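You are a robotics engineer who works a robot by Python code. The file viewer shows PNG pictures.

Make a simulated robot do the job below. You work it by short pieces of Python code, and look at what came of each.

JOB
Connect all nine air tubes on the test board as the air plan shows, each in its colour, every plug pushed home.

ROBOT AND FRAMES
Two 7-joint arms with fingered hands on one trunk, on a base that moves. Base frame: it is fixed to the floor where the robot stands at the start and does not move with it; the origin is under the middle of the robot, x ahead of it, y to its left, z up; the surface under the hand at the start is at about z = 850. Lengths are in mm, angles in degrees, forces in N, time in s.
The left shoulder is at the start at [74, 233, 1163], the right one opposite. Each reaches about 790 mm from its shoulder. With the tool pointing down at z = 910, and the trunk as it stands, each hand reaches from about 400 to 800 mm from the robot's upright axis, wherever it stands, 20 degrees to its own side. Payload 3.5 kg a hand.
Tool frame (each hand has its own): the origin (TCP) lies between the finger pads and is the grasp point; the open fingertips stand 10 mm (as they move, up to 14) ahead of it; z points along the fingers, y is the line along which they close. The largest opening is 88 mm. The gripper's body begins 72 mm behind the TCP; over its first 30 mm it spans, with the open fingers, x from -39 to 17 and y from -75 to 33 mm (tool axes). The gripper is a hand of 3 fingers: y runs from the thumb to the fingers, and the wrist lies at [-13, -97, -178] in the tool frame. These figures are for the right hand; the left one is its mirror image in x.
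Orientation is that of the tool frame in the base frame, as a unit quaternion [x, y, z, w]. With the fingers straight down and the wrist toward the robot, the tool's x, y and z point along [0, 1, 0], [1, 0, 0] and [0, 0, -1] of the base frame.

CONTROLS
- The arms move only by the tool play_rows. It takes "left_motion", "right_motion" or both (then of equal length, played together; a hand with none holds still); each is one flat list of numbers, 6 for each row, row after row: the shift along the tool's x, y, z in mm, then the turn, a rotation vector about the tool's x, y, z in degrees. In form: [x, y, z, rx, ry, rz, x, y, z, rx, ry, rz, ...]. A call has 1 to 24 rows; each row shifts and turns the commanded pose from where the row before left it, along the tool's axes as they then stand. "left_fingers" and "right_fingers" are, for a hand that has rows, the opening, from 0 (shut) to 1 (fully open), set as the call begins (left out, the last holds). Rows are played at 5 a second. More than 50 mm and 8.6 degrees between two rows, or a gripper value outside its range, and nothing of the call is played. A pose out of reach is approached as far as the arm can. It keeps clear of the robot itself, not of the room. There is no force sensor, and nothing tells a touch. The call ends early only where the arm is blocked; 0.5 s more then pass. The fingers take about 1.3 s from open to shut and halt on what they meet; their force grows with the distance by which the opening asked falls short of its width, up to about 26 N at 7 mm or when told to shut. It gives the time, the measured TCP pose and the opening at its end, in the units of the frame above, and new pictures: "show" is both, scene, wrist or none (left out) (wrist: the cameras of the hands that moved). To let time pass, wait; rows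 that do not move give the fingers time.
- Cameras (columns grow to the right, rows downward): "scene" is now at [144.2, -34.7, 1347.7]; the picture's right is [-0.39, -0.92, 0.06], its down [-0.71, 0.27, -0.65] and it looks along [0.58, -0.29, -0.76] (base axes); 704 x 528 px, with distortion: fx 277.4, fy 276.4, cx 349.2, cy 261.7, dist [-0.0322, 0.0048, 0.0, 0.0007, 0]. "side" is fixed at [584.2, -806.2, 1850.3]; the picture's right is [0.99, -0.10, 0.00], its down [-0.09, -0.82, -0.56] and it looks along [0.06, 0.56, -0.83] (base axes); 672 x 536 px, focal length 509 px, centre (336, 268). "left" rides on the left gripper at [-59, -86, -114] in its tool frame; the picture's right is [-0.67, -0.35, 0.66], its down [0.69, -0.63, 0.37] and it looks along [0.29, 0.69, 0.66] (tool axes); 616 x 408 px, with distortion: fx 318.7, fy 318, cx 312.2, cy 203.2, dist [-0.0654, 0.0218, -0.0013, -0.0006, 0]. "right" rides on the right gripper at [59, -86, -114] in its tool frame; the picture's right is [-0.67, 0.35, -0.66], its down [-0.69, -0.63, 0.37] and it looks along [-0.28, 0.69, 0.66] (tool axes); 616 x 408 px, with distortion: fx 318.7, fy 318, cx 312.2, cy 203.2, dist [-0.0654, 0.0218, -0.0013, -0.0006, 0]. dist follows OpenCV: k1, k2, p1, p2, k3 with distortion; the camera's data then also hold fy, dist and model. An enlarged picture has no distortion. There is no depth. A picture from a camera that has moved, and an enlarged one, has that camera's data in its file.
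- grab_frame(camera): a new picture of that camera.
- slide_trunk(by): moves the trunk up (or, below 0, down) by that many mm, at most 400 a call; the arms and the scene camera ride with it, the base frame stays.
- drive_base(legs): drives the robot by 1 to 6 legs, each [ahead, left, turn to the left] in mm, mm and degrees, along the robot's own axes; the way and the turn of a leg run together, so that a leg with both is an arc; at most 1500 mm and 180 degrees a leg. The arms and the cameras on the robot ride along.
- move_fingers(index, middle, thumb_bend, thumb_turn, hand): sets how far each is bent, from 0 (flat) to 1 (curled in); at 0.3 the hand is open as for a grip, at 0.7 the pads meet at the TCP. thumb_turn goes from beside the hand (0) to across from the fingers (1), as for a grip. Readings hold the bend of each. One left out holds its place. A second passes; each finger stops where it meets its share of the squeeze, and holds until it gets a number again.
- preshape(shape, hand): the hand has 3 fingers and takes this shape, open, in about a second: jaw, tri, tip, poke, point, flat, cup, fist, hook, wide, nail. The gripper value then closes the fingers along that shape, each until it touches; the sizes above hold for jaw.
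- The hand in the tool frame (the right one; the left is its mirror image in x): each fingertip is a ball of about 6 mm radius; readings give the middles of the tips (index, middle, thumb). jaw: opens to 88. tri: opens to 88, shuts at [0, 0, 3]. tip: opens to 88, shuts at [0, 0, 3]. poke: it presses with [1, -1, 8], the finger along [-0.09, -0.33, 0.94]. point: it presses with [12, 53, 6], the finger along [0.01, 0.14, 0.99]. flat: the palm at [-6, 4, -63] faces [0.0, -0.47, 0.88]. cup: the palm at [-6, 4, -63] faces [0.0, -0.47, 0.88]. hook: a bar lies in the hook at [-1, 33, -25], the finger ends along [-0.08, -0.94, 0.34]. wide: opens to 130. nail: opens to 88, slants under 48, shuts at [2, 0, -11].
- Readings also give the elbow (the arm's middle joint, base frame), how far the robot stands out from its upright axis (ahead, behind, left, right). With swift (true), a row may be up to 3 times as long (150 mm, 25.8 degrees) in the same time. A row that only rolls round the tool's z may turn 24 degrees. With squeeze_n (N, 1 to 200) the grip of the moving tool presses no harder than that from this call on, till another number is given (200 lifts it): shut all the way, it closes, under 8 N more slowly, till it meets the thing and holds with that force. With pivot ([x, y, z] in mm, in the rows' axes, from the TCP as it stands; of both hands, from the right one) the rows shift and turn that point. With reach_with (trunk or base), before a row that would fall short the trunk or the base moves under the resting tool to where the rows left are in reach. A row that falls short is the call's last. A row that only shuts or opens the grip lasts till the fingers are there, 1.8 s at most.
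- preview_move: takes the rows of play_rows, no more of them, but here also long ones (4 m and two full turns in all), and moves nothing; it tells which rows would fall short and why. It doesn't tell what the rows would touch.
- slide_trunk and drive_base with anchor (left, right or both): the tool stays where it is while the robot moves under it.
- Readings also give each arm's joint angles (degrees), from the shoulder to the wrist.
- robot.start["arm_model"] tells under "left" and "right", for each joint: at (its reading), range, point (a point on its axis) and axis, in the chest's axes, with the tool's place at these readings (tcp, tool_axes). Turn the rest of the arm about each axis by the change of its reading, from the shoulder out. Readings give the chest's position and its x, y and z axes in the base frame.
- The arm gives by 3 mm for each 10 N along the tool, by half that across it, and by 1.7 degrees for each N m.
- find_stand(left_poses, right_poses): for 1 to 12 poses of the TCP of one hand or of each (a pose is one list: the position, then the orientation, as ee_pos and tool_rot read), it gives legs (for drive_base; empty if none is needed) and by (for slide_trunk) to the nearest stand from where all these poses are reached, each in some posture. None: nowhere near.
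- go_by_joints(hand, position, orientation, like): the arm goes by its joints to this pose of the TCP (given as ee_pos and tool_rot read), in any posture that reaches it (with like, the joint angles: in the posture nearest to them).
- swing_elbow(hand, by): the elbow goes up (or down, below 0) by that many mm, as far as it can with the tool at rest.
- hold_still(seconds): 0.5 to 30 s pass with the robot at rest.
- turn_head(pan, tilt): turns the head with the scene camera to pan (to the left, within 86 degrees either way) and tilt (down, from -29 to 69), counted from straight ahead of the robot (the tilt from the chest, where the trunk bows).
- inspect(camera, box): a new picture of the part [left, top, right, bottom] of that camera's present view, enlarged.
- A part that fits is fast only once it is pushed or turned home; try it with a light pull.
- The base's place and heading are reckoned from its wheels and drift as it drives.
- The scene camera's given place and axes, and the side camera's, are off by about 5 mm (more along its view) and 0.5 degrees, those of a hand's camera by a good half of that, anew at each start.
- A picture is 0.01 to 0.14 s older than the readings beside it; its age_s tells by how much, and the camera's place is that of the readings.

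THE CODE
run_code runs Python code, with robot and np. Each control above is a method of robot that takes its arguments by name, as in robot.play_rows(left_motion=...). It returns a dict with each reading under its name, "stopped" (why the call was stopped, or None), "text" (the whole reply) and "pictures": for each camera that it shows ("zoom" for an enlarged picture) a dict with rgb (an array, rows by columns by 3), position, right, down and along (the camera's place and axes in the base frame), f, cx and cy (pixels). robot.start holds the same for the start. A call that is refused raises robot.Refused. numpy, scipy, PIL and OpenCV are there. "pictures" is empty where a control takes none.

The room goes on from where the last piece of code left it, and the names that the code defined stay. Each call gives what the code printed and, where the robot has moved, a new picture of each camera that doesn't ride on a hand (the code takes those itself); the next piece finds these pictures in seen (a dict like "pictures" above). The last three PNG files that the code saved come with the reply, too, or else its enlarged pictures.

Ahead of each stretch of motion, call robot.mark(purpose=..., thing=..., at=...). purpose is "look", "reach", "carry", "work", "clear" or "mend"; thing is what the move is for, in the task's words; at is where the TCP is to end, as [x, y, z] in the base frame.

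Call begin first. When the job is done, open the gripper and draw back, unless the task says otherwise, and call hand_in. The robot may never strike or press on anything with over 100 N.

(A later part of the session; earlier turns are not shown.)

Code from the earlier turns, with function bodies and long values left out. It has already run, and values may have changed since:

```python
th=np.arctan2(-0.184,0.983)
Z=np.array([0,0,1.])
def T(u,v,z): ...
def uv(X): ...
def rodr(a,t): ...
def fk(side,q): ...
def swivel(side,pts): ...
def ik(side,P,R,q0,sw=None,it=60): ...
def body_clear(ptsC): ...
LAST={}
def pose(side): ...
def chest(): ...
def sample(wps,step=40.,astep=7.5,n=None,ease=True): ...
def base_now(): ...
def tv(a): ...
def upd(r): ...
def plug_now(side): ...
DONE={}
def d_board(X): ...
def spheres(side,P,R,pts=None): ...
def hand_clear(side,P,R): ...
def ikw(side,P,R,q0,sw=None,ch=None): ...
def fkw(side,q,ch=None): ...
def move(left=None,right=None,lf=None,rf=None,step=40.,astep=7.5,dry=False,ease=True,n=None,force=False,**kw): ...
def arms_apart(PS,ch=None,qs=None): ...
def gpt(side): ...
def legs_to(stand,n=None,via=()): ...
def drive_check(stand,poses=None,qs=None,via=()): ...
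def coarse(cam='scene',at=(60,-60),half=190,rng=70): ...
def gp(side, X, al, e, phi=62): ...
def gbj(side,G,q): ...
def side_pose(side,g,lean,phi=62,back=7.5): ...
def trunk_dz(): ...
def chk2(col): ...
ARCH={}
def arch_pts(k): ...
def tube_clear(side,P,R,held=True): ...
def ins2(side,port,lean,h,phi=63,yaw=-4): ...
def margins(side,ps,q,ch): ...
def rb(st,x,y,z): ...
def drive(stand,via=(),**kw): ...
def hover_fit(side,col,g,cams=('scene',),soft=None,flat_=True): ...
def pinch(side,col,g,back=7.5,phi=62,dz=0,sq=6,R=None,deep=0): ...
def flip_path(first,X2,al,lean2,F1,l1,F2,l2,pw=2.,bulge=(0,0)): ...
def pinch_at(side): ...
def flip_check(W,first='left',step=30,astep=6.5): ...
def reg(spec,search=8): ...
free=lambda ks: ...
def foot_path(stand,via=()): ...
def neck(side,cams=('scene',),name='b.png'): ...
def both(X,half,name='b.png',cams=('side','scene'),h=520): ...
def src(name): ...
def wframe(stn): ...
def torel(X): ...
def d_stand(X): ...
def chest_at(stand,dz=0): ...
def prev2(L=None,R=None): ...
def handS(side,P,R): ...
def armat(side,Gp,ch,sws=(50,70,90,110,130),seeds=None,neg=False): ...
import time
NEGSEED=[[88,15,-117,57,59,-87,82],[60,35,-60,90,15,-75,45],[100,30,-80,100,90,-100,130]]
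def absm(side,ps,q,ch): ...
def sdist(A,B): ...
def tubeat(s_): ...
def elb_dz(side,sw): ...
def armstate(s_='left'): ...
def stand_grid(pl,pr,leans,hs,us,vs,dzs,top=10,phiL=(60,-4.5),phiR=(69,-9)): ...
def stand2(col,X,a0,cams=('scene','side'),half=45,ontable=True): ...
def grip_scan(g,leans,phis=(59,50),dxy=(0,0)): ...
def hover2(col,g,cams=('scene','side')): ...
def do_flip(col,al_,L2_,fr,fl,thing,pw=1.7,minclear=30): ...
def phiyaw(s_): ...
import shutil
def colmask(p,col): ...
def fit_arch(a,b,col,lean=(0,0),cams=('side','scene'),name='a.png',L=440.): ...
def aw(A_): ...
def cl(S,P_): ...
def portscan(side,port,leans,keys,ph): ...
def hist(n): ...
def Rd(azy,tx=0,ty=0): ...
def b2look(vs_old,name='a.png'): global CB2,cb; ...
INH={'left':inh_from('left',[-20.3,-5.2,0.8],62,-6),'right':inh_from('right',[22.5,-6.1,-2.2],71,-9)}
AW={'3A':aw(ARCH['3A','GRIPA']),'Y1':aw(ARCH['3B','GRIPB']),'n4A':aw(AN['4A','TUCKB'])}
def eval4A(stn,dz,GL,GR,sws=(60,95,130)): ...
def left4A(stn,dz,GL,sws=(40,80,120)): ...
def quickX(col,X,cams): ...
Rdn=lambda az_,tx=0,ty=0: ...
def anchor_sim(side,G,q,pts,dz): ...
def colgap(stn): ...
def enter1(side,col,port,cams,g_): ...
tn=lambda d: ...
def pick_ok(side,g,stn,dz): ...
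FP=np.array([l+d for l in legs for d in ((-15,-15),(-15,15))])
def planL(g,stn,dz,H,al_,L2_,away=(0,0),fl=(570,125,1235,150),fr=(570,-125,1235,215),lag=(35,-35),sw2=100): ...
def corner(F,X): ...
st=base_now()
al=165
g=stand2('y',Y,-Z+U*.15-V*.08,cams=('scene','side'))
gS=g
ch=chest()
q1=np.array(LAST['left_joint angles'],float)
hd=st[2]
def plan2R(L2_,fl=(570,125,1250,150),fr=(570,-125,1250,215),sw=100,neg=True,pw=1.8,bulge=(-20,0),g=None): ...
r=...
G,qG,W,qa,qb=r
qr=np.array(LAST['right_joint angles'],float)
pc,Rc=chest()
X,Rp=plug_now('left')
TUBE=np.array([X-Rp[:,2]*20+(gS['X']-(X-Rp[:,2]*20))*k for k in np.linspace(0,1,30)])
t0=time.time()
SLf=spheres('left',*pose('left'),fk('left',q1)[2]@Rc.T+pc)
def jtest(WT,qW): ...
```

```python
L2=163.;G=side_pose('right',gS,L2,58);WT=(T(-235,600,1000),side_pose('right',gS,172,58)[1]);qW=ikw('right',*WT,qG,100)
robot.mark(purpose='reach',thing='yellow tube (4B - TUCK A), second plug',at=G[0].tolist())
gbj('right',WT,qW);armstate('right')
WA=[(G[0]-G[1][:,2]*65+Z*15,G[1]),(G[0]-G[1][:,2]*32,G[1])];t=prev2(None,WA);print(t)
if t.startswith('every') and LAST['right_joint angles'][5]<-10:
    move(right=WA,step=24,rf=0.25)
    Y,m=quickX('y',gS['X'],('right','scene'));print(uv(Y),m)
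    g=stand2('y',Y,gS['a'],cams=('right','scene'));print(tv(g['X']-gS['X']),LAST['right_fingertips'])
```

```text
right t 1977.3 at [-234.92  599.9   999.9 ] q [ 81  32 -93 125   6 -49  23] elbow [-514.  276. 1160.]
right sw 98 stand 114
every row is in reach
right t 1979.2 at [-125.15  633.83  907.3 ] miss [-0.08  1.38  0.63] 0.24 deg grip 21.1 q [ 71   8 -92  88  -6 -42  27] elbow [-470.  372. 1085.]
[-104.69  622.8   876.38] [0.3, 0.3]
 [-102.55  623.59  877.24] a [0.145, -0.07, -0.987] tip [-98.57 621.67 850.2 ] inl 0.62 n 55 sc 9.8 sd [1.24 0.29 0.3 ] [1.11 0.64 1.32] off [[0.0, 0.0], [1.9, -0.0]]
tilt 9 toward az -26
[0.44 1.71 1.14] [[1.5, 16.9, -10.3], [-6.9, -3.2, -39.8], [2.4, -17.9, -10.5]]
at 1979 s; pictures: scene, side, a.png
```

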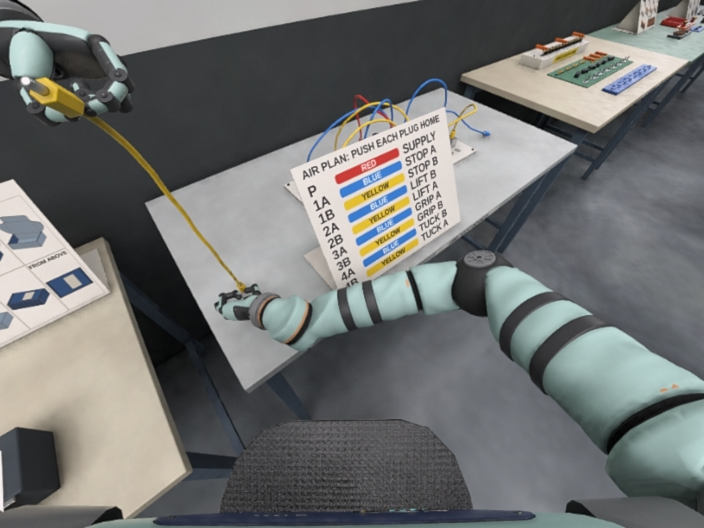

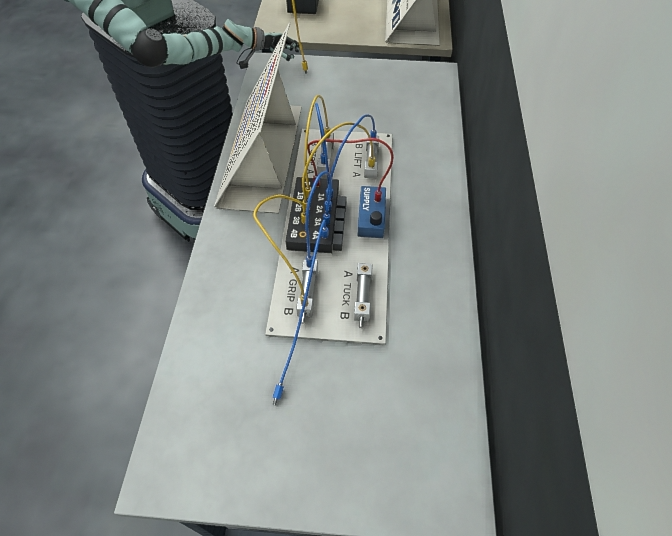

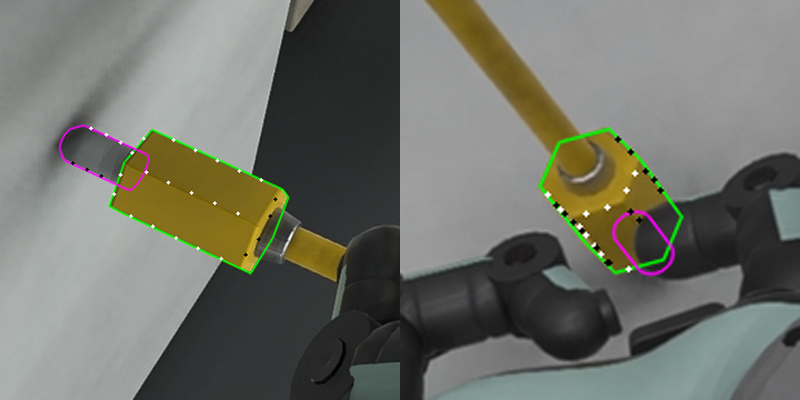

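```python
g=hover_fit('right','y',g,cams=('scene',),flat_=False);shutil.copy('a.png','c.png')
gS=g;G=side_pose('right',g,L2,58)
if g['inl']>0.5 and np.linalg.norm(g['X']-Y)<4:
    g2=pinch('right','y',g,R=G[1],sq=12,deep=1.2);neck('right',cams=('scene',));print(phiyaw('right'))
```

```text
[-103.88  623.27  877.54] a [0.106, -0.077, -0.991] tip [-100.98  621.17  850.37] inl 0.67 n 55 sc 12.8 sd [0.84 0.21 0.31] [1.45 0.78 1.09] off [[0.0, 0.0], [1.6, -0.2]]
right t 1980.4 at [-96.28 623.67 893.6 ] miss [-0.75 -0.94 -1.66] 0.45 deg grip 21.1 q [ 74   5 -93  78  -4 -34  26] elbow [-458.  385. 1093.]
[[3.0, 3.7, -10.0], [-6.9, -3.4, -41.1], [2.2, -10.7, -10.9]]
 [-103.32  622.48  875.4 ] a [0.113, -0.063, -0.992] tip [-100.21  620.76  848.23] inl 0.76 n 38 sc 11.7 sd [0.67 0.24 0.28] [1.28 1.06 1.02] off [[0.0, 0.0]]
  centre [19.49 -2.48  2.13] phi 58.2 yaw 0.7 off-flat 27 tips in plug [[6.3, -2.0, -20.3], [-8.1, -1.4, -21.7]] inl 0.76 n 38
  tube at [ 1.7 -2.8 -8.9]
(np.float64(58.174327552699594), np.float64(0.7420077767870894))
at 1982 s; pictures: scene, side, c.png, a.png, b.png
```

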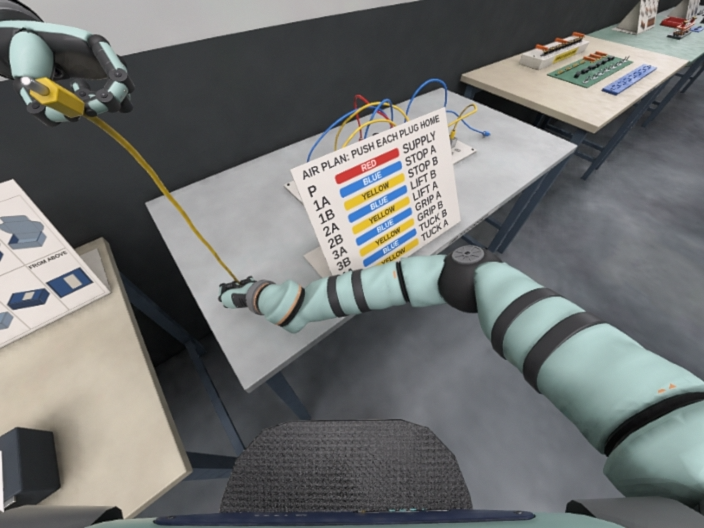

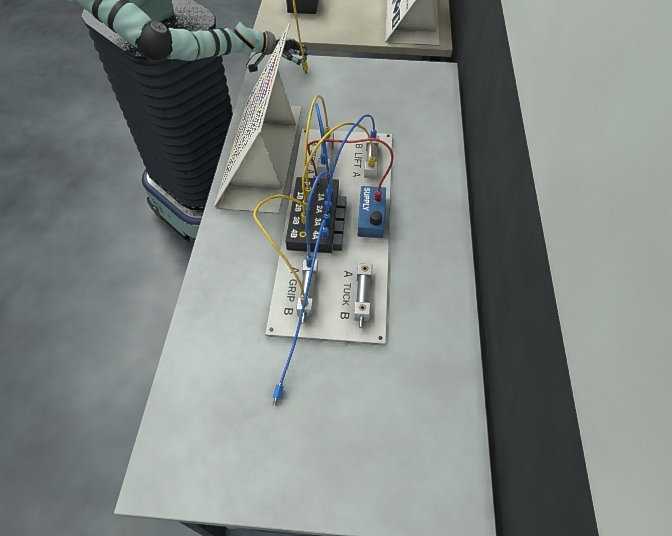

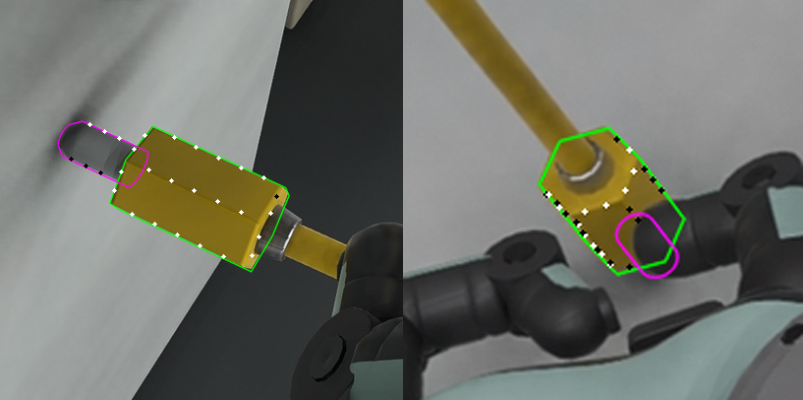

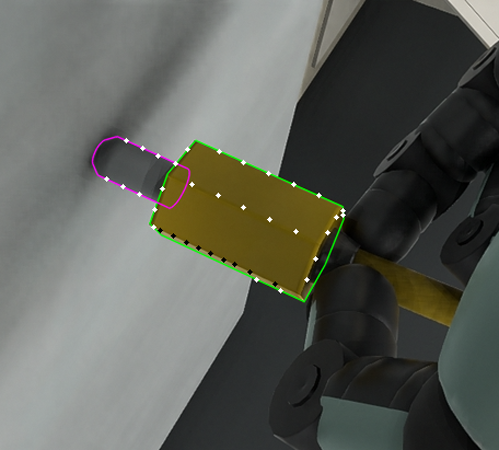

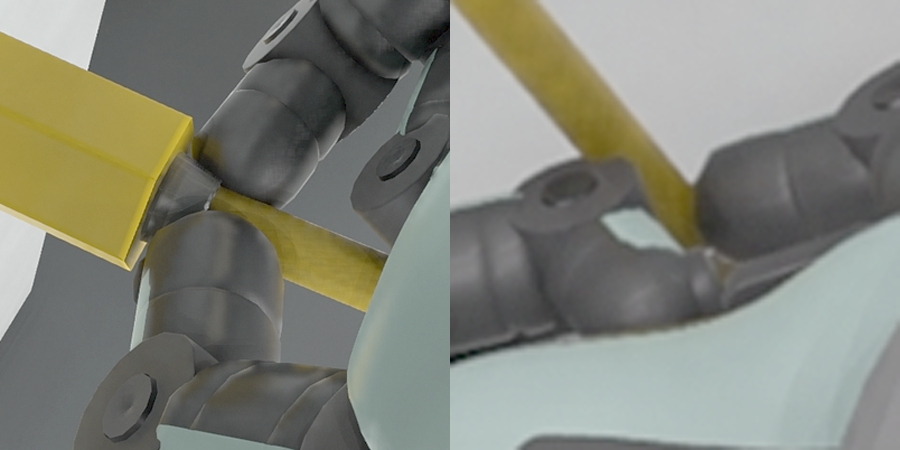

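```python
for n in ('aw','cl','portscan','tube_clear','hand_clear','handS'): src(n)
print(list(AW.keys()) if isinstance(AW,dict) else type(AW), list(ARCH.keys()), DONE)
print(phiyaw('left'),phiyaw('right'))
for L_ in (200,215,230,245,260,275):
    GL=ins2('left','4B',L_,-15,*phiyaw('left'));print('L',L_,hand_clear('left',*GL),tube_clear('left',*GL))
for L_ in (200,215,230,245,260,275,290):
    GR=ins2('right','TUCKA',L_,-15,*phiyaw('right'));print('R',L_,hand_clear('right',*GR),tube_clear('right',*GR))
```

```text
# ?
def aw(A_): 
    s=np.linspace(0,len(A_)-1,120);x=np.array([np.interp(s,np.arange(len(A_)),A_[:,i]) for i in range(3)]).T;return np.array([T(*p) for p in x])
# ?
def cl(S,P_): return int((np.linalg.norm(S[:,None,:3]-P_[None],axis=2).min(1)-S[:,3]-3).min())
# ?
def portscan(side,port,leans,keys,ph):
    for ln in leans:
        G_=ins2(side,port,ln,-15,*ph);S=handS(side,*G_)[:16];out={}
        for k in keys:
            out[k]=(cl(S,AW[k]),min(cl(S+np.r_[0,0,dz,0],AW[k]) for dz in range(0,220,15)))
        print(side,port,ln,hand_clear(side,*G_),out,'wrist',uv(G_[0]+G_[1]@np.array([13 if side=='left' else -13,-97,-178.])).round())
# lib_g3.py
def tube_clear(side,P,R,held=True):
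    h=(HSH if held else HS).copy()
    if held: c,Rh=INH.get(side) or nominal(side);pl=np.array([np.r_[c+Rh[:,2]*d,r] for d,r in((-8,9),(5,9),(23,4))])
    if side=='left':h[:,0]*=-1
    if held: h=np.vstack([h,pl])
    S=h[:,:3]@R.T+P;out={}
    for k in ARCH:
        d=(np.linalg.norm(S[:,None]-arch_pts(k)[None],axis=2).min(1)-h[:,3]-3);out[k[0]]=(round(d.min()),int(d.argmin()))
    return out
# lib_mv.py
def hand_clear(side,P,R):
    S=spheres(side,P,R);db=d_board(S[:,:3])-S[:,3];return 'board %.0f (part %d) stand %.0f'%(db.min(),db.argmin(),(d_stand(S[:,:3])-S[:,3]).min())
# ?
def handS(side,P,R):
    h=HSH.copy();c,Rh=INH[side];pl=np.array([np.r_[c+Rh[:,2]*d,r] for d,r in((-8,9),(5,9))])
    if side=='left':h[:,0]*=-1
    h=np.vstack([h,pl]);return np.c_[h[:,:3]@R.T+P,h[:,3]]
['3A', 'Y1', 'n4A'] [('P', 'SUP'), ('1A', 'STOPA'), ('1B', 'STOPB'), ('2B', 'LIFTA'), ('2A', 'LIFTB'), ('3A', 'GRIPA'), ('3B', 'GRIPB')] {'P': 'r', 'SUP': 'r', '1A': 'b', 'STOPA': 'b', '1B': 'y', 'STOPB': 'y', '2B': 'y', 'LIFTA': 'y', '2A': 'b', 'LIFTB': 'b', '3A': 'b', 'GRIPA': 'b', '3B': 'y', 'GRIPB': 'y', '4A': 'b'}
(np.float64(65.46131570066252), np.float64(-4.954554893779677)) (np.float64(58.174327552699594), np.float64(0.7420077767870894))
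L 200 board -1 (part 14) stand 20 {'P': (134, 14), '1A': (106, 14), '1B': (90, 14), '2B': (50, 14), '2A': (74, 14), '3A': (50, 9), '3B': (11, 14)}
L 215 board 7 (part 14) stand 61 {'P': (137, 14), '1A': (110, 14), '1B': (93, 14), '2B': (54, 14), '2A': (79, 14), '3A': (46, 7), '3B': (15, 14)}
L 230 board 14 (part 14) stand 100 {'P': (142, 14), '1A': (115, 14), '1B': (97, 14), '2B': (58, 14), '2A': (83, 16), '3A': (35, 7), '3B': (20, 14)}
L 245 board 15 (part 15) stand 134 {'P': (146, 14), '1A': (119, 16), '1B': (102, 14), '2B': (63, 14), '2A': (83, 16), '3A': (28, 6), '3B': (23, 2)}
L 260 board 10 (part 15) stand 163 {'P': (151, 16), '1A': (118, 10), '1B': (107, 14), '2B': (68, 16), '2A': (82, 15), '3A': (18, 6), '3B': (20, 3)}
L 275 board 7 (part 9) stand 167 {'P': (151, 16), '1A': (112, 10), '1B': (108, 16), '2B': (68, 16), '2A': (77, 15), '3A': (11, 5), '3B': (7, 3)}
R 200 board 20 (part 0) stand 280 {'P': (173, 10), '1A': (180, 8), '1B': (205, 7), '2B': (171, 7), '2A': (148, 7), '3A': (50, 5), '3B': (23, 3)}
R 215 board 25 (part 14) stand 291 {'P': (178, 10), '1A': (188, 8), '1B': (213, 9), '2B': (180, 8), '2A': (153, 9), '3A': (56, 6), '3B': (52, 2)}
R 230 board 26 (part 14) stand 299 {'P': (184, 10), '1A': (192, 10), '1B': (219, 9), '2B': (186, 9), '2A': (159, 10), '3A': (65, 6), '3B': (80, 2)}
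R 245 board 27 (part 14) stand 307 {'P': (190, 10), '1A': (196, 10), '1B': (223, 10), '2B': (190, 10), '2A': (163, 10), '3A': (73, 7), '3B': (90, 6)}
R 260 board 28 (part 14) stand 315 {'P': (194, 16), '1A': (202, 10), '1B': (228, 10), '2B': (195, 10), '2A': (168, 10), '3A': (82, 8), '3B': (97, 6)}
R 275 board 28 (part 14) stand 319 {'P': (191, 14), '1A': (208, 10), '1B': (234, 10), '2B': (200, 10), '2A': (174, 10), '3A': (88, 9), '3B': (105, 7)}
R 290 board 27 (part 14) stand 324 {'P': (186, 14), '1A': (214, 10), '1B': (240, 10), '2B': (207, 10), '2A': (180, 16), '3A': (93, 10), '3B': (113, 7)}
at 1982 s; pictures: none, as the robot has not moved
```

```python
t0=time.time()
res=stand_grid('4B','TUCKA',[(235,235),(245,245)],(20,32),(-580,),(-130,-190,-250),(20,70),top=12,phiL=phiyaw('left'),phiR=(61,-2))
print(time.time()-t0)
print(np.array([uv(p) for p in AW['Y1'][::10]]).round().astype(int).tolist());print(np.array([uv(p) for p in AW['3A'][::10]]).round().astype(int).tolist())
```

```text
235 235 L board 17 (part 14) stand 113 (22, 14) R board 25 (part 14) stand 305 (69, 7) apart 99
245 245 L board 15 (part 15) stand 134 (23, 2) R board 26 (part 14) stand 310 (75, 7) apart 100
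(88, 245, 245, -580, -190, 32, 20, 590, (13, 58), {'lim': 35, 'elb': 37, 'q6': 93})
(78, 235, 235, -580, -250, 32, 20, 645, (29, 74), {'lim': 50, 'elb': 52, 'q6': 66})
(72, 235, 235, -580, -190, 32, 20, 590, (20, 68), {'lim': 53, 'elb': 55, 'q6': 72})
1.4578616619110107
[[-9, -27, 901], [-15, -28, 955], [-35, -36, 988], [-56, -56, 1012], [-71, -81, 1033], [-85, -111, 1047], [-90, -145, 1054], [-73, -175, 1053], [-48, -202, 1043], [-23, -224, 1022], [-2, -240, 990], [12, -250, 950]]
[[43, -28, 908], [44, -26, 948], [45, -21, 986], [45, -19, 1024], [44, -26, 1062], [39, -48, 1092], [32, -81, 1108], [24, -118, 1102], [18, -146, 1077], [15, -159, 1041], [14, -161, 1003], [15, -156, 965]]
at 1982 s; pictures: none, as the robot has not moved
```

```python
t0=time.time();ch=chest();pc,Rc=ch;hd=st[2]
fl=(540,135,1265,165);fr=(540,-120,1265,205)
W=flip_path('left',pinch_at('right'),al,L2,rb(st,*fl[:3]),fl[3]+hd,rb(st,*fr[:3]),fr[3]+hd,pw=2.8,bulge=(-25,45))
PS=flip_check(W,first='left');print(prev2(W['left'],W['right']))
ml,qa=margins('left',PS['left'],LAST['left_joint angles'],ch);mr,qb=margins('right',PS['right'],LAST['right_joint angles'],ch);print(qa.round(),qb.round(),swivel('left',fk('left',qa)[2]),swivel('right',fk('right',qb)[2]))
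for lr_ in (195,205):
  GC=gp('left',rb(st,540,115,1265),lr_+hd,-90)
  for sw in (70,90,110):
    q=ikw('left',*GC,np.array([100,30,-100,85,10,-40,40.]),sw);dev=[]
    for k in np.linspace(0,1,9):
        P_,R_=fkw('left',qa+(q-qa)*k);a_=R_@INH['left'][1][:,2];dev.append((*torel(P_+R_@gpt('left')).round().astype(int).tolist(),int(np.degrees(np.arccos(-a_[2])))))
    print(lr_,sw,q.round().tolist(),dev[::2])
print(time.time()-t0)
```

```text
sim left rows 25 stand 146 table 325 board 397 lim 21 body 260 err 0.2 dq 8 (part 15) q [ 82.  74. -50. 107. -87.  45.  94.] sw 83
sim right rows 25 stand 86 table 34 board 245 lim 8 body 139 err 0.3 dq 7 (part 14) q [ 144.   66. -139.   99.   25.   37.    4.] sw 135
arms apart 169
left {'lim': 21, 'q6': 45, 'q6max': 118, 'stand': 146, 'body': 260, 'err': 0, 'elb': 96}
right {'lim': 8, 'q6': -46, 'q6max': 37, 'stand': 86, 'body': 139, 'err': 0, 'elb': 79}
   0 chord 461 top 1329 hands 29 21 torque left phi 12 all 12; other phi 0 all 0 miss 3.5
   4 chord 389 top 1344 hands 27 24 torque left phi 6 all 6; other phi -12 all 12 miss 4.8
   8 chord 322 top 1338 hands 27 26 torque left phi 6 all 6; other phi -16 all 16 miss 4.7
   12 chord 308 top 1347 hands 28 25 torque left phi 10 all 10; other phi -13 all 13 miss 4.1
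   16 chord 265 top 1366 hands 27 25 torque left phi 9 all 9; other phi -10 all 10 miss 3.7
   20 chord 250 top 1398 hands 25 23 torque left phi 5 all 5; other phi -5 all 5 miss 3.3
   24 chord 256 top 1410 hands 24 21 torque left phi 0 all 4; other phi -1 all 4 miss 3.1
every row is in reach
[ 82.  74. -50. 107. -87.  45.  94.] [ 144.   66. -139.   99.   25.   37.    4.] 82.89198251176354 134.6233034912974
195 70 [77.0, 54.0, -35.0, 116.0, 75.0, -87.0, 1.0] [(540, 135, 1265, 6), (513, 65, 1369, 26), (538, 83, 1423, 44), (571, 111, 1368, 31), (540, 115, 1265, 6)]
195 90 [92.0, 66.0, -57.0, 117.0, 73.0, -69.0, 7.0] [(540, 135, 1265, 6), (511, 68, 1348, 19), (529, 69, 1398, 35), (561, 94, 1360, 26), (540, 115, 1265, 6)]
195 110 [117.0, 71.0, -89.0, 117.0, 68.0, -51.0, 15.0] [(540, 135, 1265, 6), (505, 62, 1324, 12), (515, 44, 1362, 24), (545, 66, 1339, 18), (540, 115, 1265, 6)]
205 70 [79.0, 49.0, -36.0, 116.0, 72.0, -101.0, 14.0] [(540, 135, 1265, 6), (514, 58, 1377, 29), (542, 78, 1430, 48), (574, 106, 1367, 34), (540, 115, 1265, 6)]
205 90 [94.0, 61.0, -57.0, 117.0, 72.0, -85.0, 21.0] [(540, 135, 1265, 6), (513, 61, 1358, 22), (535, 64, 1408, 40), (566, 89, 1361, 29), (540, 115, 1265, 6)]
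205 110 [116.0, 67.0, -86.0, 117.0, 69.0, -68.0, 28.0] [(540, 135, 1265, 6), (508, 55, 1336, 15), (522, 38, 1378, 29), (553, 62, 1345, 23), (540, 115, 1265, 6)]
1.675633192062378
at 1982 s; pictures: scene, side
```

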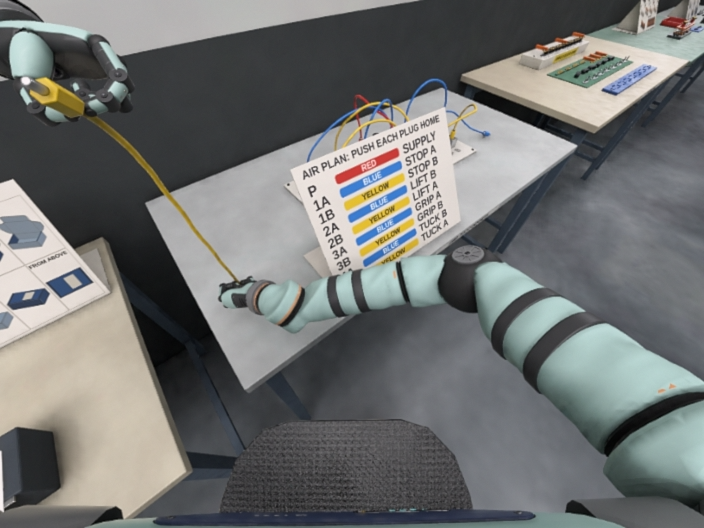

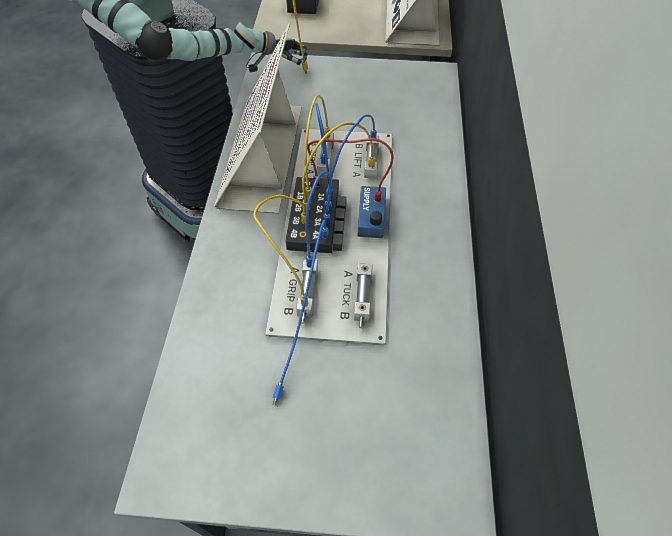

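```python
fl=(550,130,1255,155);fr=(555,-120,1255,214)
W=flip_path('left',pinch_at('right'),al,L2,rb(st,*fl[:3]),fl[3]+hd,rb(st,*fr[:3]),fr[3]+hd,pw=2.8,bulge=(-25,45))
PS=move(left=W['left'],right=W['right'],dry=True,step=30,astep=6.5);t=prev2(W['left'],W['right']);print(t)
mr=margins('right',PS['right'],LAST['right_joint angles'],chest())[0];print(mr)
if t.startswith('every') and mr['stand']>55:
    robot.mark(purpose='carry',thing='yellow tube (4B - TUCK A)',at=W['left'][-1][0].tolist())
    move(left=W['left'],right=W['right'],step=30,astep=6.5);gs=chk2('y');armstate('left');armstate('right');print(tubeat('left'),tubeat('right'))
```

```text
sim left rows 26 stand 135 table 319 board 381 lim 21 body 269 err 0.2 dq 7 (part 14) q [ 79.  70. -48.  98. -73.  51.  71.] sw 79
sim right rows 26 stand 75 table 34 board 244 lim 22 body 148 err 0.3 dq 6 (part 14) q [ 130.   67. -125.   90.    8.   50.    6.] sw 127
arms apart 176
every row is in reach
{'lim': 22, 'q6': -40, 'q6max': 50, 'stand': 75, 'body': 148, 'err': 0, 'elb': 79}
left t 1989.5 at [ -87.91  469.13 1251.6 ] miss [-1.32 -1.73 -0.94] 0.41 deg grip 0.5 q [ 80  70 -48  99 -72  51  71] elbow [-110.  919. 1255.]
right t 1989.5 at [-229.02  284.65 1254.3 ] miss [1.63 0.82 1.76] 0.32 deg grip 0.0 q [ 131   68 -124   90    6   49    9] elbow [-668.  262. 1402.]
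left a [0.13, 0.18, -0.97]  centre [-23.62  -7.13  -1.87] phi 68.1 yaw -11.2 off-flat 7 tips in plug [[7.9, -2.5, -20.0], [-5.9, 3.3, -22.0]] inl 0.93 n 30
right a [-0.01, -0.04, -1.0]  centre [20.99 -4.17  1.6 ] phi 62.1 yaw -2.0 off-flat 10 tips in plug [[6.7, -4.4, -21.2], [-7.6, 0.8, -22.2]] inl 0.90 n 40
left sw 80 stand 134
right sw 126 stand 182
[-4.5 -3.  -9.5] [ 2.4 -3.4 -8.2]
at 1990 s; pictures: scene, side, a.png
```

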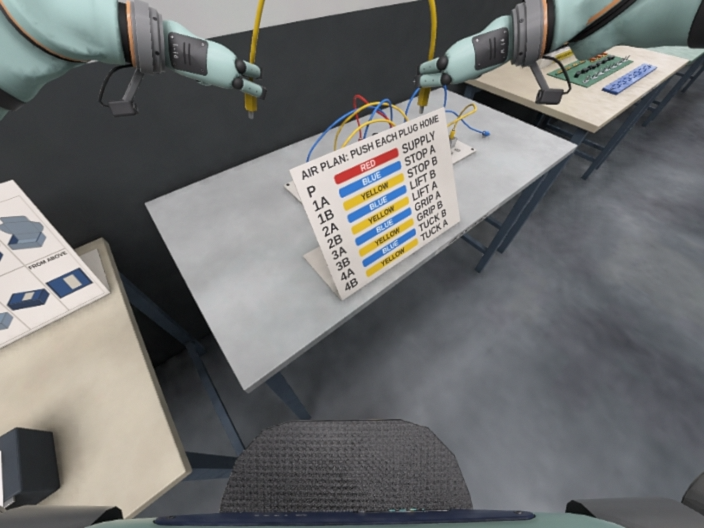

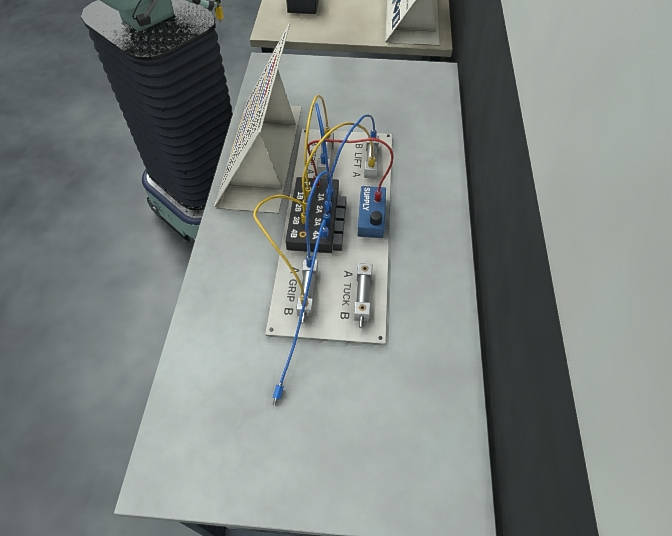

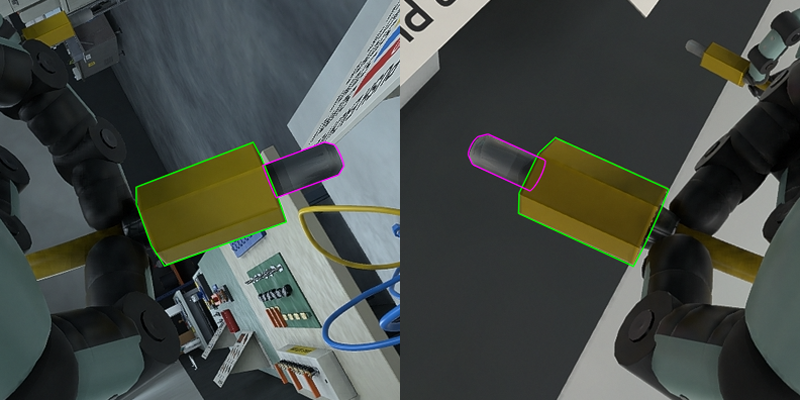

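```python
t0=time.time()
FP=np.vstack([FP,[[-268,-620.],[-268,-657.],[-270,-866.]]])
for ph in ((68,-11),(64,-8),(62,-5)):
    for L_ in (230,240,250): GL=ins2('left','4B',L_,-15,*ph);print(ph,L_,hand_clear('left',*GL),min(tube_clear('left',*GL).values()))
res=stand_grid('4B','TUCKA',[(238,238)],(26,34),(-580,),(-220,-270,-320),(10,50),top=8,phiL=(65,-8),phiR=(62,-2))
STZ=np.array([-582,-260,32.]);viaZ=[(-680,200,0)]
o=drive_check(STZ,via=viaZ);print(foot_path(STZ,via=viaZ),legs_to(STZ,via=viaZ));print(time.time()-t0)
```

```text
(68, -11) 230 board 14 (part 14) stand 105 (20, 14)
(68, -11) 240 board 17 (part 15) stand 128 (23, 14)
(68, -11) 250 board 14 (part 15) stand 149 (25, 6)
(64, -8) 230 board 10 (part 14) stand 99 (17, 14)
(64, -8) 240 board 12 (part 15) stand 122 (20, 14)
(64, -8) 250 board 9 (part 15) stand 142 (21, 2)
(62, -5) 230 board 8 (part 14) stand 96 (16, 2)
(62, -5) 240 board 9 (part 15) stand 119 (13, 2)
(62, -5) 250 board 6 (part 15) stand 138 (12, 3)
238 238 L board 14 (part 15) stand 120 (20, 14) R board 26 (part 14) stand 303 (68, 7) apart 93
(96, 238, 238, -580, -270, 34, 50, 230, (23, 61), {'lim': 33, 'elb': 35, 'q6': 75})
(93, 238, 238, -580, -220, 34, 50, 271, (15, 56), {'lim': 40, 'elb': 42, 'q6': 77})
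(91, 238, 238, -580, -320, 34, 10, 188, (35, 75), {'lim': 43, 'elb': 45, 'q6': 66})
(83, 238, 238, -580, -270, 34, 10, 230, (29, 72), {'lim': 50, 'elb': 52, 'q6': 68})
(77, 238, 238, -580, -220, 34, 10, 271, (21, 67), {'lim': 54, 'elb': 56, 'q6': 72})
(64, 238, 238, -580, -220, 26, 10, 261, (31, 78), {'lim': 39, 'elb': 41, 'q6': 77})
drive [[70.0, -162.0, 13.0], [32.0, -173.0, 13.0], [-7.0, -176.0, 13.0], [18.0, -156.0, 11.0], [-11.0, -157.0, 11.0], [-40.0, -152.0, 11.0]] stand/board/lowest {'left': (131, 340, 1158), 'right': (133, 313, 1174)}
[47, 237] [[69.63650518957607, -161.792297904182, 12.842718453365485], [31.932009953684105, -173.22337387446083, 12.842718453365485], [-7.37011388370977, -175.98770393829952, 12.842718453365485], [18.299348685227276, -155.9309676350856, 10.666666666666666], [-10.878882680451246, -156.62369789256874, 10.666666666666666], [-39.68115393158005, -151.9037157299843, 10.666666666666668]]
0.8495197296142578
at 1990 s; pictures: none, as the robot has not moved
```

```python
STZ=np.array([-582,-285,33.]);viaZ=[(-680,200,0)]
o=drive_check(STZ,via=viaZ);print(foot_path(STZ,via=viaZ),len(legs_to(STZ,via=viaZ)))
if len(legs_to(STZ,via=viaZ))<=6:
    robot.mark(purpose='carry',thing='yellow tube (4B - TUCK A)',at=[float(v) for v in T(-190,120,1250)])
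    drive(STZ,via=viaZ)
    coarse('scene',at=(60,-120),half=260,rng=60)
print(LAST['head pan, tilt'],base_now())
```

```text
drive [[70.0, -162.0, 13.0], [32.0, -173.0, 13.0], [-7.0, -176.0, 13.0], [17.0, -164.0, 11.0], [-15.0, -165.0, 11.0], [-46.0, -159.0, 11.0]] stand/board/lowest {'left': (131, 340, 1158), 'right': (133, 313, 1174)}
[47, 217] 6
t 1997.7 base [-573.53 -295.49   34.67] L [-184.67  127.74 1253.4 ] R [ -48.29  -60.82 1252.4 ]
coarse: score 0.9 turn 1.0 du 2 dv 14
[0.0, 48.0] [-580.84 -299.4    33.67]
at 1998 s; pictures: scene, side, 5548_zoom.png
```

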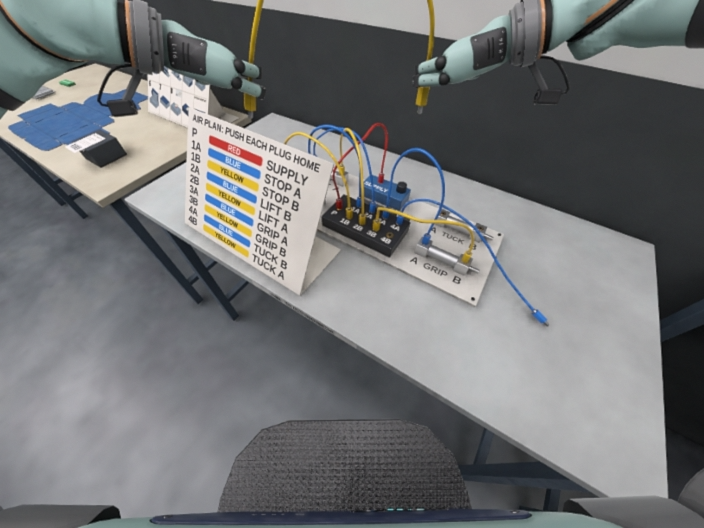

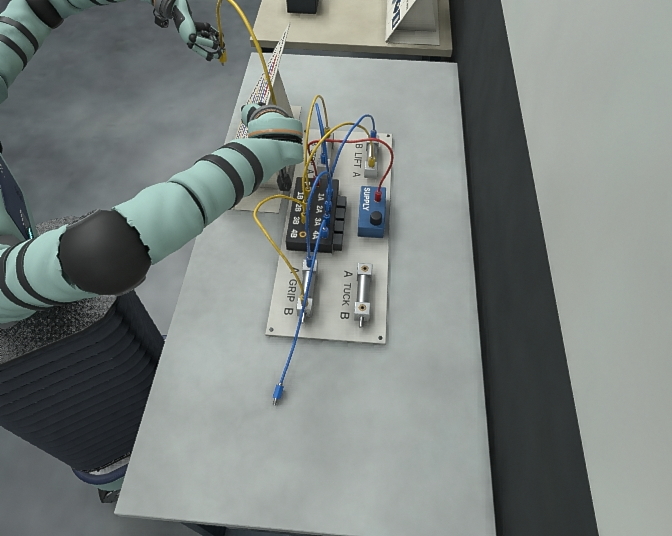

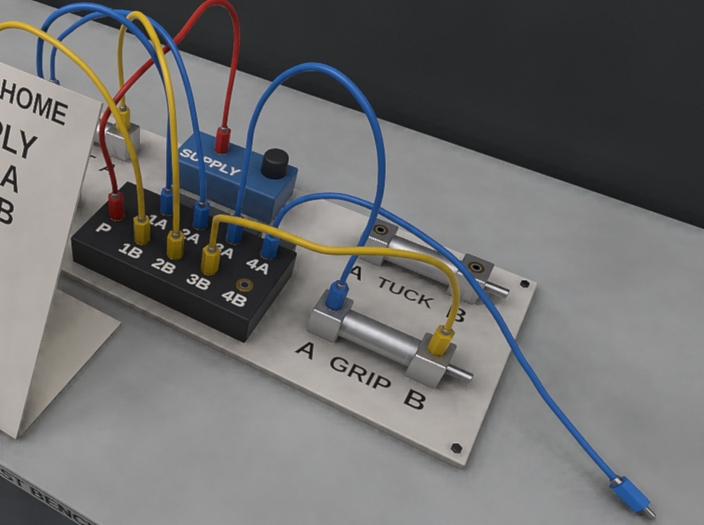

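```python
o=reg({'scene':free(['TUCKA','TUCKB','4B'])});st=base_now();o_,Rb_=wframe(st);Rth=rodr(Z,th);print(st,trunk_dz())
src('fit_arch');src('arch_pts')
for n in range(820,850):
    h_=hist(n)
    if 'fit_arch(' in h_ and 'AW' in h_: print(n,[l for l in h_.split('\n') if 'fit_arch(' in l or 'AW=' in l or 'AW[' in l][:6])
```

```text
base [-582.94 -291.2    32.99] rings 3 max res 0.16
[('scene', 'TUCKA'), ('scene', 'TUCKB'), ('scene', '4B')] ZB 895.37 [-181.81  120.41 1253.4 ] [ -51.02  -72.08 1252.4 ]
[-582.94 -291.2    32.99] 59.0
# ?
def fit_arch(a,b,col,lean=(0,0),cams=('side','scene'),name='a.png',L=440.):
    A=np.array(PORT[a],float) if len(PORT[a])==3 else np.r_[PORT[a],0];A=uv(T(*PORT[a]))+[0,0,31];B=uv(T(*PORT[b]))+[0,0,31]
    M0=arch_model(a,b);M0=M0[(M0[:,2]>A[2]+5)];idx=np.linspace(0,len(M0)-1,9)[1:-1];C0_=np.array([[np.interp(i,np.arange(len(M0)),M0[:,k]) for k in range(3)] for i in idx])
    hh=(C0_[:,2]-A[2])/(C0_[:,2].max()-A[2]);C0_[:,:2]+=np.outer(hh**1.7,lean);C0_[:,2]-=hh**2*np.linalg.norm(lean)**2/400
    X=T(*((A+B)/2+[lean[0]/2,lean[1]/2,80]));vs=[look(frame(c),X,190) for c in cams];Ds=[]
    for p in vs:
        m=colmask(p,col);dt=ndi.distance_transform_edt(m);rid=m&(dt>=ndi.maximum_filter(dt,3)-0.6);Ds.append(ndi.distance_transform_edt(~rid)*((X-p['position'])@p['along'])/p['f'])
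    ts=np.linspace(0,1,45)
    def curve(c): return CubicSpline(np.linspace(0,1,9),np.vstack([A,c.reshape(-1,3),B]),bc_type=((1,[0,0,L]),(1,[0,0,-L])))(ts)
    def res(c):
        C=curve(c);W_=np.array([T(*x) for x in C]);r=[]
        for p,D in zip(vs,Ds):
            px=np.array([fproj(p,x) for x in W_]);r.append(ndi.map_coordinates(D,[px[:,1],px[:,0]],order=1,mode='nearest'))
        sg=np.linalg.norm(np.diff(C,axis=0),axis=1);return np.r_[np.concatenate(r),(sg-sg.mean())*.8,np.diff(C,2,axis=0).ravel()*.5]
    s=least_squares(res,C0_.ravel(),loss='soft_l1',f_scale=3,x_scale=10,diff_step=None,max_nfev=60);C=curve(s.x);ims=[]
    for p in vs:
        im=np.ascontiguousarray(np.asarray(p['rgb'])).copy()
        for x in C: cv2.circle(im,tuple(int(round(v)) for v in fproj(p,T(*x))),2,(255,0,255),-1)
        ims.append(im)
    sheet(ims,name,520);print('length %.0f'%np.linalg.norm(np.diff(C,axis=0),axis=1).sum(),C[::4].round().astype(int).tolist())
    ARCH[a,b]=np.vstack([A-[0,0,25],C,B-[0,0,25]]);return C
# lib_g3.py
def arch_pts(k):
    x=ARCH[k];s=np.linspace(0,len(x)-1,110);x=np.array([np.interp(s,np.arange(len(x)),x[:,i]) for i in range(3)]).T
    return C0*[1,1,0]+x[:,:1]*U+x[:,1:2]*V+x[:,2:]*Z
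at 1998 s; pictures: 5551_zoom.png, 5552_zoom.png, 5553_zoom.png
```

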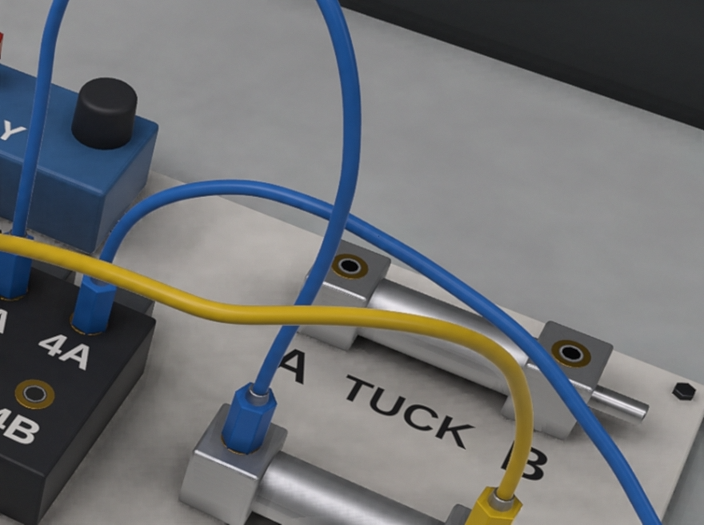

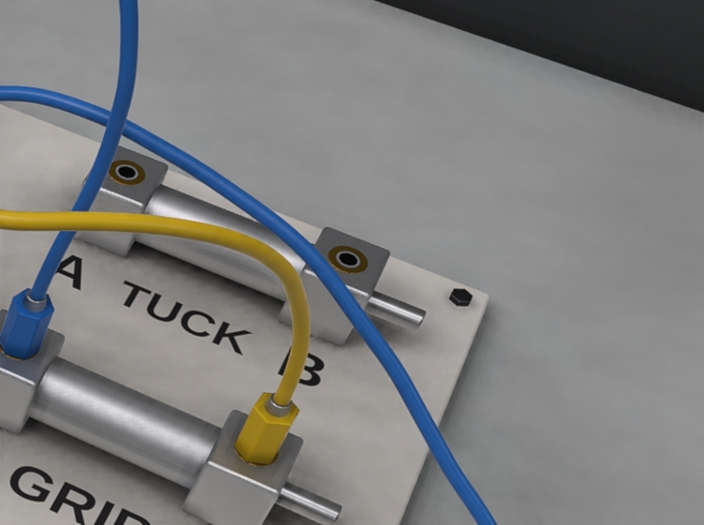

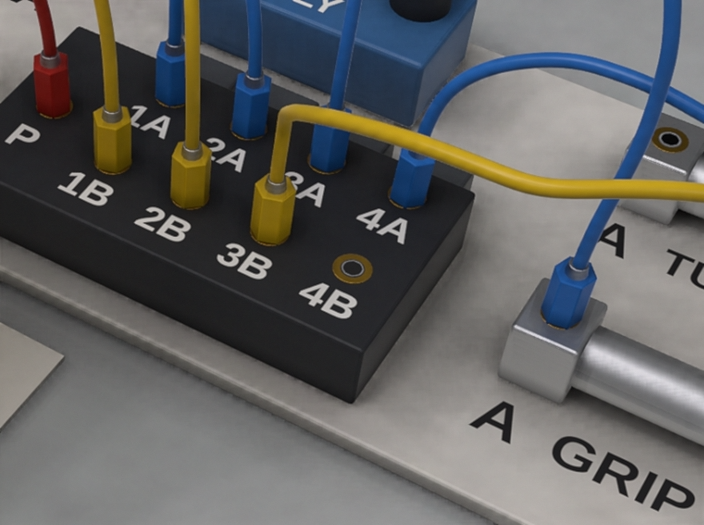

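```python
t0=time.time();gs=chk2('y')
AW['Y1']=arch_pts(('3B','GRIPB'));AW['3A']=arch_pts(('3A','GRIPA'))
DZ=15;ch1=chest_at(st,DZ);pc1,Rc1=ch1;dd_=Z*(DZ-trunk_dz());B={s_:(pose(s_)[0]+dd_,pose(s_)[1]) for s_ in ('left','right')}
PHL=(67,-10);PHR=(62,-2);LL=238;LR=238
GL=ins2('left','4B',LL,6,*PHL);GR=ins2('right','TUCKA',LR,6,*PHR)
def atp(side,X,lean,ph):
    R=ins2(side,'4B',lean,6,*ph)[1];return (T(*X)-R@gpt(side),R)
def qtrace(side,ps,q,ch):
    pc,Rc=ch;out=[];q=np.array(q,float)
    for P,R in ps: q,e=ik(side,Rc.T@(P-pc),Rc.T@R,q,None,25);out.append(q.copy())
    return np.array(out)
for sw in (80,105,120):
  q0=ikw('left',*pose('left'),np.array(LAST['left_joint angles'],float),sw)
  for nm,WL in (('a',[atp('left',(-165,-20,1170),195,PHL),atp('left',(-155,-95,1060),215,PHL),atp('left',(-150,-110,960),LL,PHL)]),
                ('b',[atp('left',(-165,-20,1170),212,PHL),atp('left',(-155,-95,1060),232,PHL),atp('left',(-150,-110,960),LL,PHL)])):
    ps=sample([B['left']]+WL,20,5);Q=qtrace('left',ps,q0,ch1);m=margins('left',ps,q0,ch1)[0]
    print(sw,nm,q0.round().astype(int).tolist(),'dq %.0f'%np.abs(np.diff(Q,axis=0)).max(),tuple(m.values()),Q[np.abs(Q[:,5]).argmin()].round().astype(int).tolist(),Q[-1].round().astype(int).tolist())
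print(time.time()-t0)
```

```text
left a [-0.18, 0.19, -0.96]  centre [-23.86  -7.28  -1.8 ] phi 70.9 yaw -12.2 off-flat -12 tips in plug [[7.2, -4.0, -20.3], [-4.0, 5.9, -22.1]] inl 0.97 n 40
right a [0.02, -0.01, -1.0]  centre [21.09 -3.88  1.39] phi 61.9 yaw -1.3 off-flat 9 tips in plug [[6.7, -4.2, -21.1], [-7.5, 1.3, -22.3]] inl 0.93 n 40
80 a [80, 70, -49, 98, -72, 51, 70] dq 16 (0, 28, 108, 75, 79, 212, 102) [88, 68, -60, 118, -113, 28, 133] [108, 18, -104, 118, -164, 108, 172]
80 b [80, 70, -49, 98, -72, 51, 70] dq 22 (0, 32, 109, 82, 78, 212, 103) [91, 72, -61, 117, -113, 32, 133] [108, 18, -104, 118, -164, 108, 172]
105 a [110, 77, -92, 99, -31, 35, 48] dq 9 (17, -115, 32, 75, 102, 0, 103) [123, 74, -104, 116, -30, 3, 73] [110, 9, -111, 107, 55, -115, 104]
105 b [110, 77, -92, 99, -31, 35, 48] dq 13 (12, -97, 30, 82, 66, 0, 104) [137, 72, -120, 117, -32, -6, 87] [134, -5, -128, 106, 65, -97, 121]
120 a [129, 74, -119, 99, -1, 34, 24] dq 9 (16, -120, 30, 75, 102, 0, 103) [126, 73, -107, 116, 13, 3, 31] [84, 15, -90, 107, 35, -120, 76]
120 b [129, 74, -119, 99, -1, 34, 24] dq 12 (16, -117, 28, 82, 96, 0, 104) [132, 73, -114, 117, 13, -5, 39] [106, 11, -109, 107, 53, -117, 101]
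8.586811780929565
at 1998 s; pictures: a.png
```

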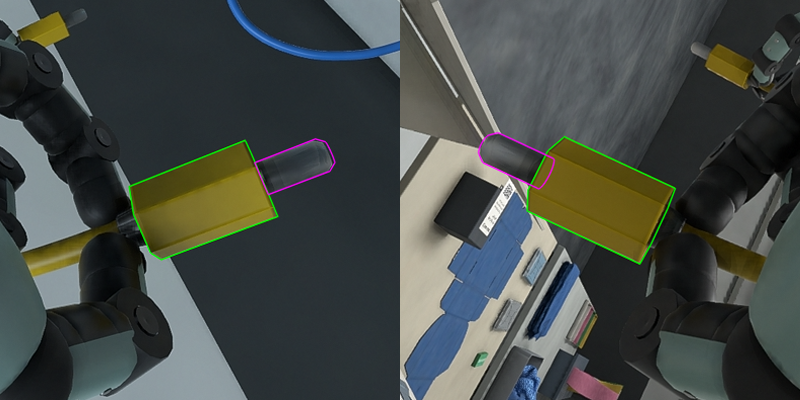

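```python
t0=time.time();PHL=(70,-12);LL=236
GL=ins2('left','4B',LL,7,*PHL);GR=ins2('right','TUCKA',LR,7,*PHR);print(uv(GL[0]+GL[1]@gpt('left')),hand_clear('left',GL[0]-Z*22,GL[1]))
WL1=[atp('left',(-168,-15,1170),195,PHL),atp('left',(-160,-90,1065),211,PHL),atp('left',(-150,-112,962),224,PHL)]
WR1=[atp('right',(10,-150,1195),243,PHR),atp('right',(45,-185,1150),240,PHR),atp('right',(65,-190,1095),LR,PHR)]
WL2=[atp('left',(-90,-88,951),231,PHL),GL];WR2=[atp('right',(108,-160,1030),LR,PHR),GR]
q0,ez=elb_dz('left',111);Q={'left':q0,'right':np.array(LAST['right_joint angles'],float)};print('elbow up by',ez)
def pathrep(B,Q,W,ch):
    N=max(len(sample([B[s]]+W[s],25,6)) for s in B);PS={s:sample([B[s]]+W[s],25,6,N) for s in B};Qe={}
    for s in B:
        QT=qtrace(s,PS[s],Q[s],ch);m=margins(s,PS[s],Q[s],ch)[0];Qe[s]=QT[-1];SS=[handS(s,*p) for p in PS[s]]
        print(s,m,'dq %.0f'%np.abs(np.diff(QT,axis=0)).max(),QT[-1].round().astype(int).tolist(),'sw %.0f'%swivel(s,fk(s,QT[-1])[2]))
        print('   Y1',[cl(S,AW['Y1']) for S in SS],'\n   3A',min(cl(S,AW['3A']) for S in SS),'board',[int((d_board(S[:,:3])-S[:,3]).min()) for S in SS[-6:]])
    print('apart %.0f'%arms_apart(PS,ch,Q),'chord',[int(np.linalg.norm(a[0]-b[0])) for a,b in zip(PS['left'],PS['right'])]);return Qe
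Q1=pathrep(B,Q,{'left':WL1,'right':WR1},ch1)
Q2=pathrep({'left':WL1[-1],'right':WR1[-1]},Q1,{'left':WL2,'right':WR2},ch1)
print(time.time()-t0)
```

```text
[-25.87 -58.8  953.15] board 18 (part 14) stand 122
elbow up by 110.04629436554262
left {'lim': 15, 'q6': -105, 'q6max': 29, 'stand': 75, 'body': 108, 'err': 0, 'elb': 104} dq 11 [92, 20, -101, 113, 24, -105, 79] sw 110
   Y1 [251, 230, 209, 187, 166, 144, 123, 102, 83, 66, 54, 42, 33, 30, 37, 53, 62] 
   3A 128 board [163, 143, 125, 109, 95, 88]
right {'lim': 19, 'q6': 48, 'q6max': 56, 'stand': 147, 'body': 270, 'err': 0, 'elb': 84} dq 2 [114, 78, -125, 84, 7, 55, -9] sw 124
   Y1 [136, 138, 140, 141, 140, 139, 139, 138, 135, 131, 126, 122, 118, 112, 104, 96, 91] 
   3A 52 board [198, 187, 177, 166, 155, 150]
apart 144 chord [228, 221, 214, 209, 205, 203, 204, 207, 212, 218, 224, 231, 237, 242, 248, 254, 257]
left {'lim': 33, 'q6': -104, 'q6max': 0, 'stand': 95, 'body': 116, 'err': 0, 'elb': 77} dq 6 [95, 10, -102, 77, 26, -84, 74] sw 116
   Y1 [60, 54, 53, 49, 44, 39, 26, 19] 
   3A 34 board [42, 27, 18, 18, 19, 20]
right {'lim': 23, 'q6': 56, 'q6max': 67, 'stand': 250, 'body': 264, 'err': 0, 'elb': 48} dq 5 [88, 54, -118, 48, 12, 67, -23] sw 133
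   Y1 [91, 92, 94, 94, 92, 90, 89, 89] 
   3A 49 board [122, 100, 78, 55, 32, 20]
apart 81 chord [253, 243, 231, 216, 200, 186, 173, 167]
0.5734260082244873
at 1998 s; pictures: none, as the robot has not moved
```

```python
robot.mark(purpose='carry',thing='yellow tube (4B - TUCK A)',at=GL[0].tolist())
upd(robot.slide_trunk(by=DZ-trunk_dz()));print(trunk_dz())
q0,ez=elb_dz('left',111);upd(robot.swing_elbow(hand='left',by=float(ez)));armstate('left');print(np.round(LAST['left_joint angles']))
B={s_:pose(s_) for s_ in ('left','right')};Q={s_:np.array(LAST[s_+'_joint angles'],float) for s_ in B}
Q1=pathrep(B,Q,{'left':WL1,'right':WR1},chest());t=prev2(WL1,WR1);print(t)
if t.startswith('every') and Q1['left'][5]<-50 and abs(Q1['left'][4])<60:
    move(left=WL1,right=WR1,step=24,astep=5);gs=chk2('y');armstate('left');both(T(-20,-120,1020),200,'b.png')
```

```text
15.0
left sw 109 stand 117
[ 121.   80. -102.  103.  -24.   32.   45.]
left {'lim': 14, 'q6': -106, 'q6max': 28, 'stand': 75, 'body': 103, 'err': 0, 'elb': 105} dq 11 [94, 19, -103, 113, 26, -106, 82] sw 112
   Y1 [250, 229, 208, 187, 165, 144, 123, 102, 82, 66, 53, 41, 33, 30, 37, 53, 62] 
   3A 128 board [162, 143, 125, 109, 95, 88]
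right {'lim': 50, 'q6': 47, 'q6max': 55, 'stand': 148, 'body': 279, 'err': 0, 'elb': 85} dq 2 [89, 83, -87, 85, -19, 52, 11] sw 104
   Y1 [137, 138, 140, 141, 140, 140, 139, 137, 134, 131, 126, 122, 118, 112, 104, 95, 91] 
   3A 52 board [197, 187, 177, 166, 155, 150]
apart 144 chord [229, 222, 215, 210, 206, 204, 204, 207, 212, 218, 224, 231, 237, 242, 248, 254, 257]
every row is in reach
left t 2005.2 at [-140.95 -107.04  961.  ] miss [ 0.59  0.25 -0.45] 0.49 deg grip 0.5 q [  93   20 -102  114   25 -106   80] elbow [-390.   97. 1144.]
right t 2005.2 at [  66.18 -181.01 1094.5 ] miss [-1.09 -0.15  1.85] 0.45 deg grip 0.0 q [ 89  83 -88  86 -19  51  12] elbow [-126. -571. 1237.]
left a [-0.04, -0.06, -1.0]  centre [-23.19  -6.91  -2.72] phi 74.1 yaw -11.4 off-flat 22 tips in plug [[4.5, -6.8, -22.6], [-1.2, 7.8, -22.9]] inl 0.61 n 38
right a [0.03, -0.01, -1.0]  centre [20.62 -3.42  3.21] phi 61.8 yaw -4.2 off-flat 4 tips in plug [[-2.8, -6.4, -21.8], [-3.8, 8.9, -22.3]] inl 1.00 n 38
left sw 111 stand 123
at 2005 s; pictures: scene, side, a.png, b.png
```

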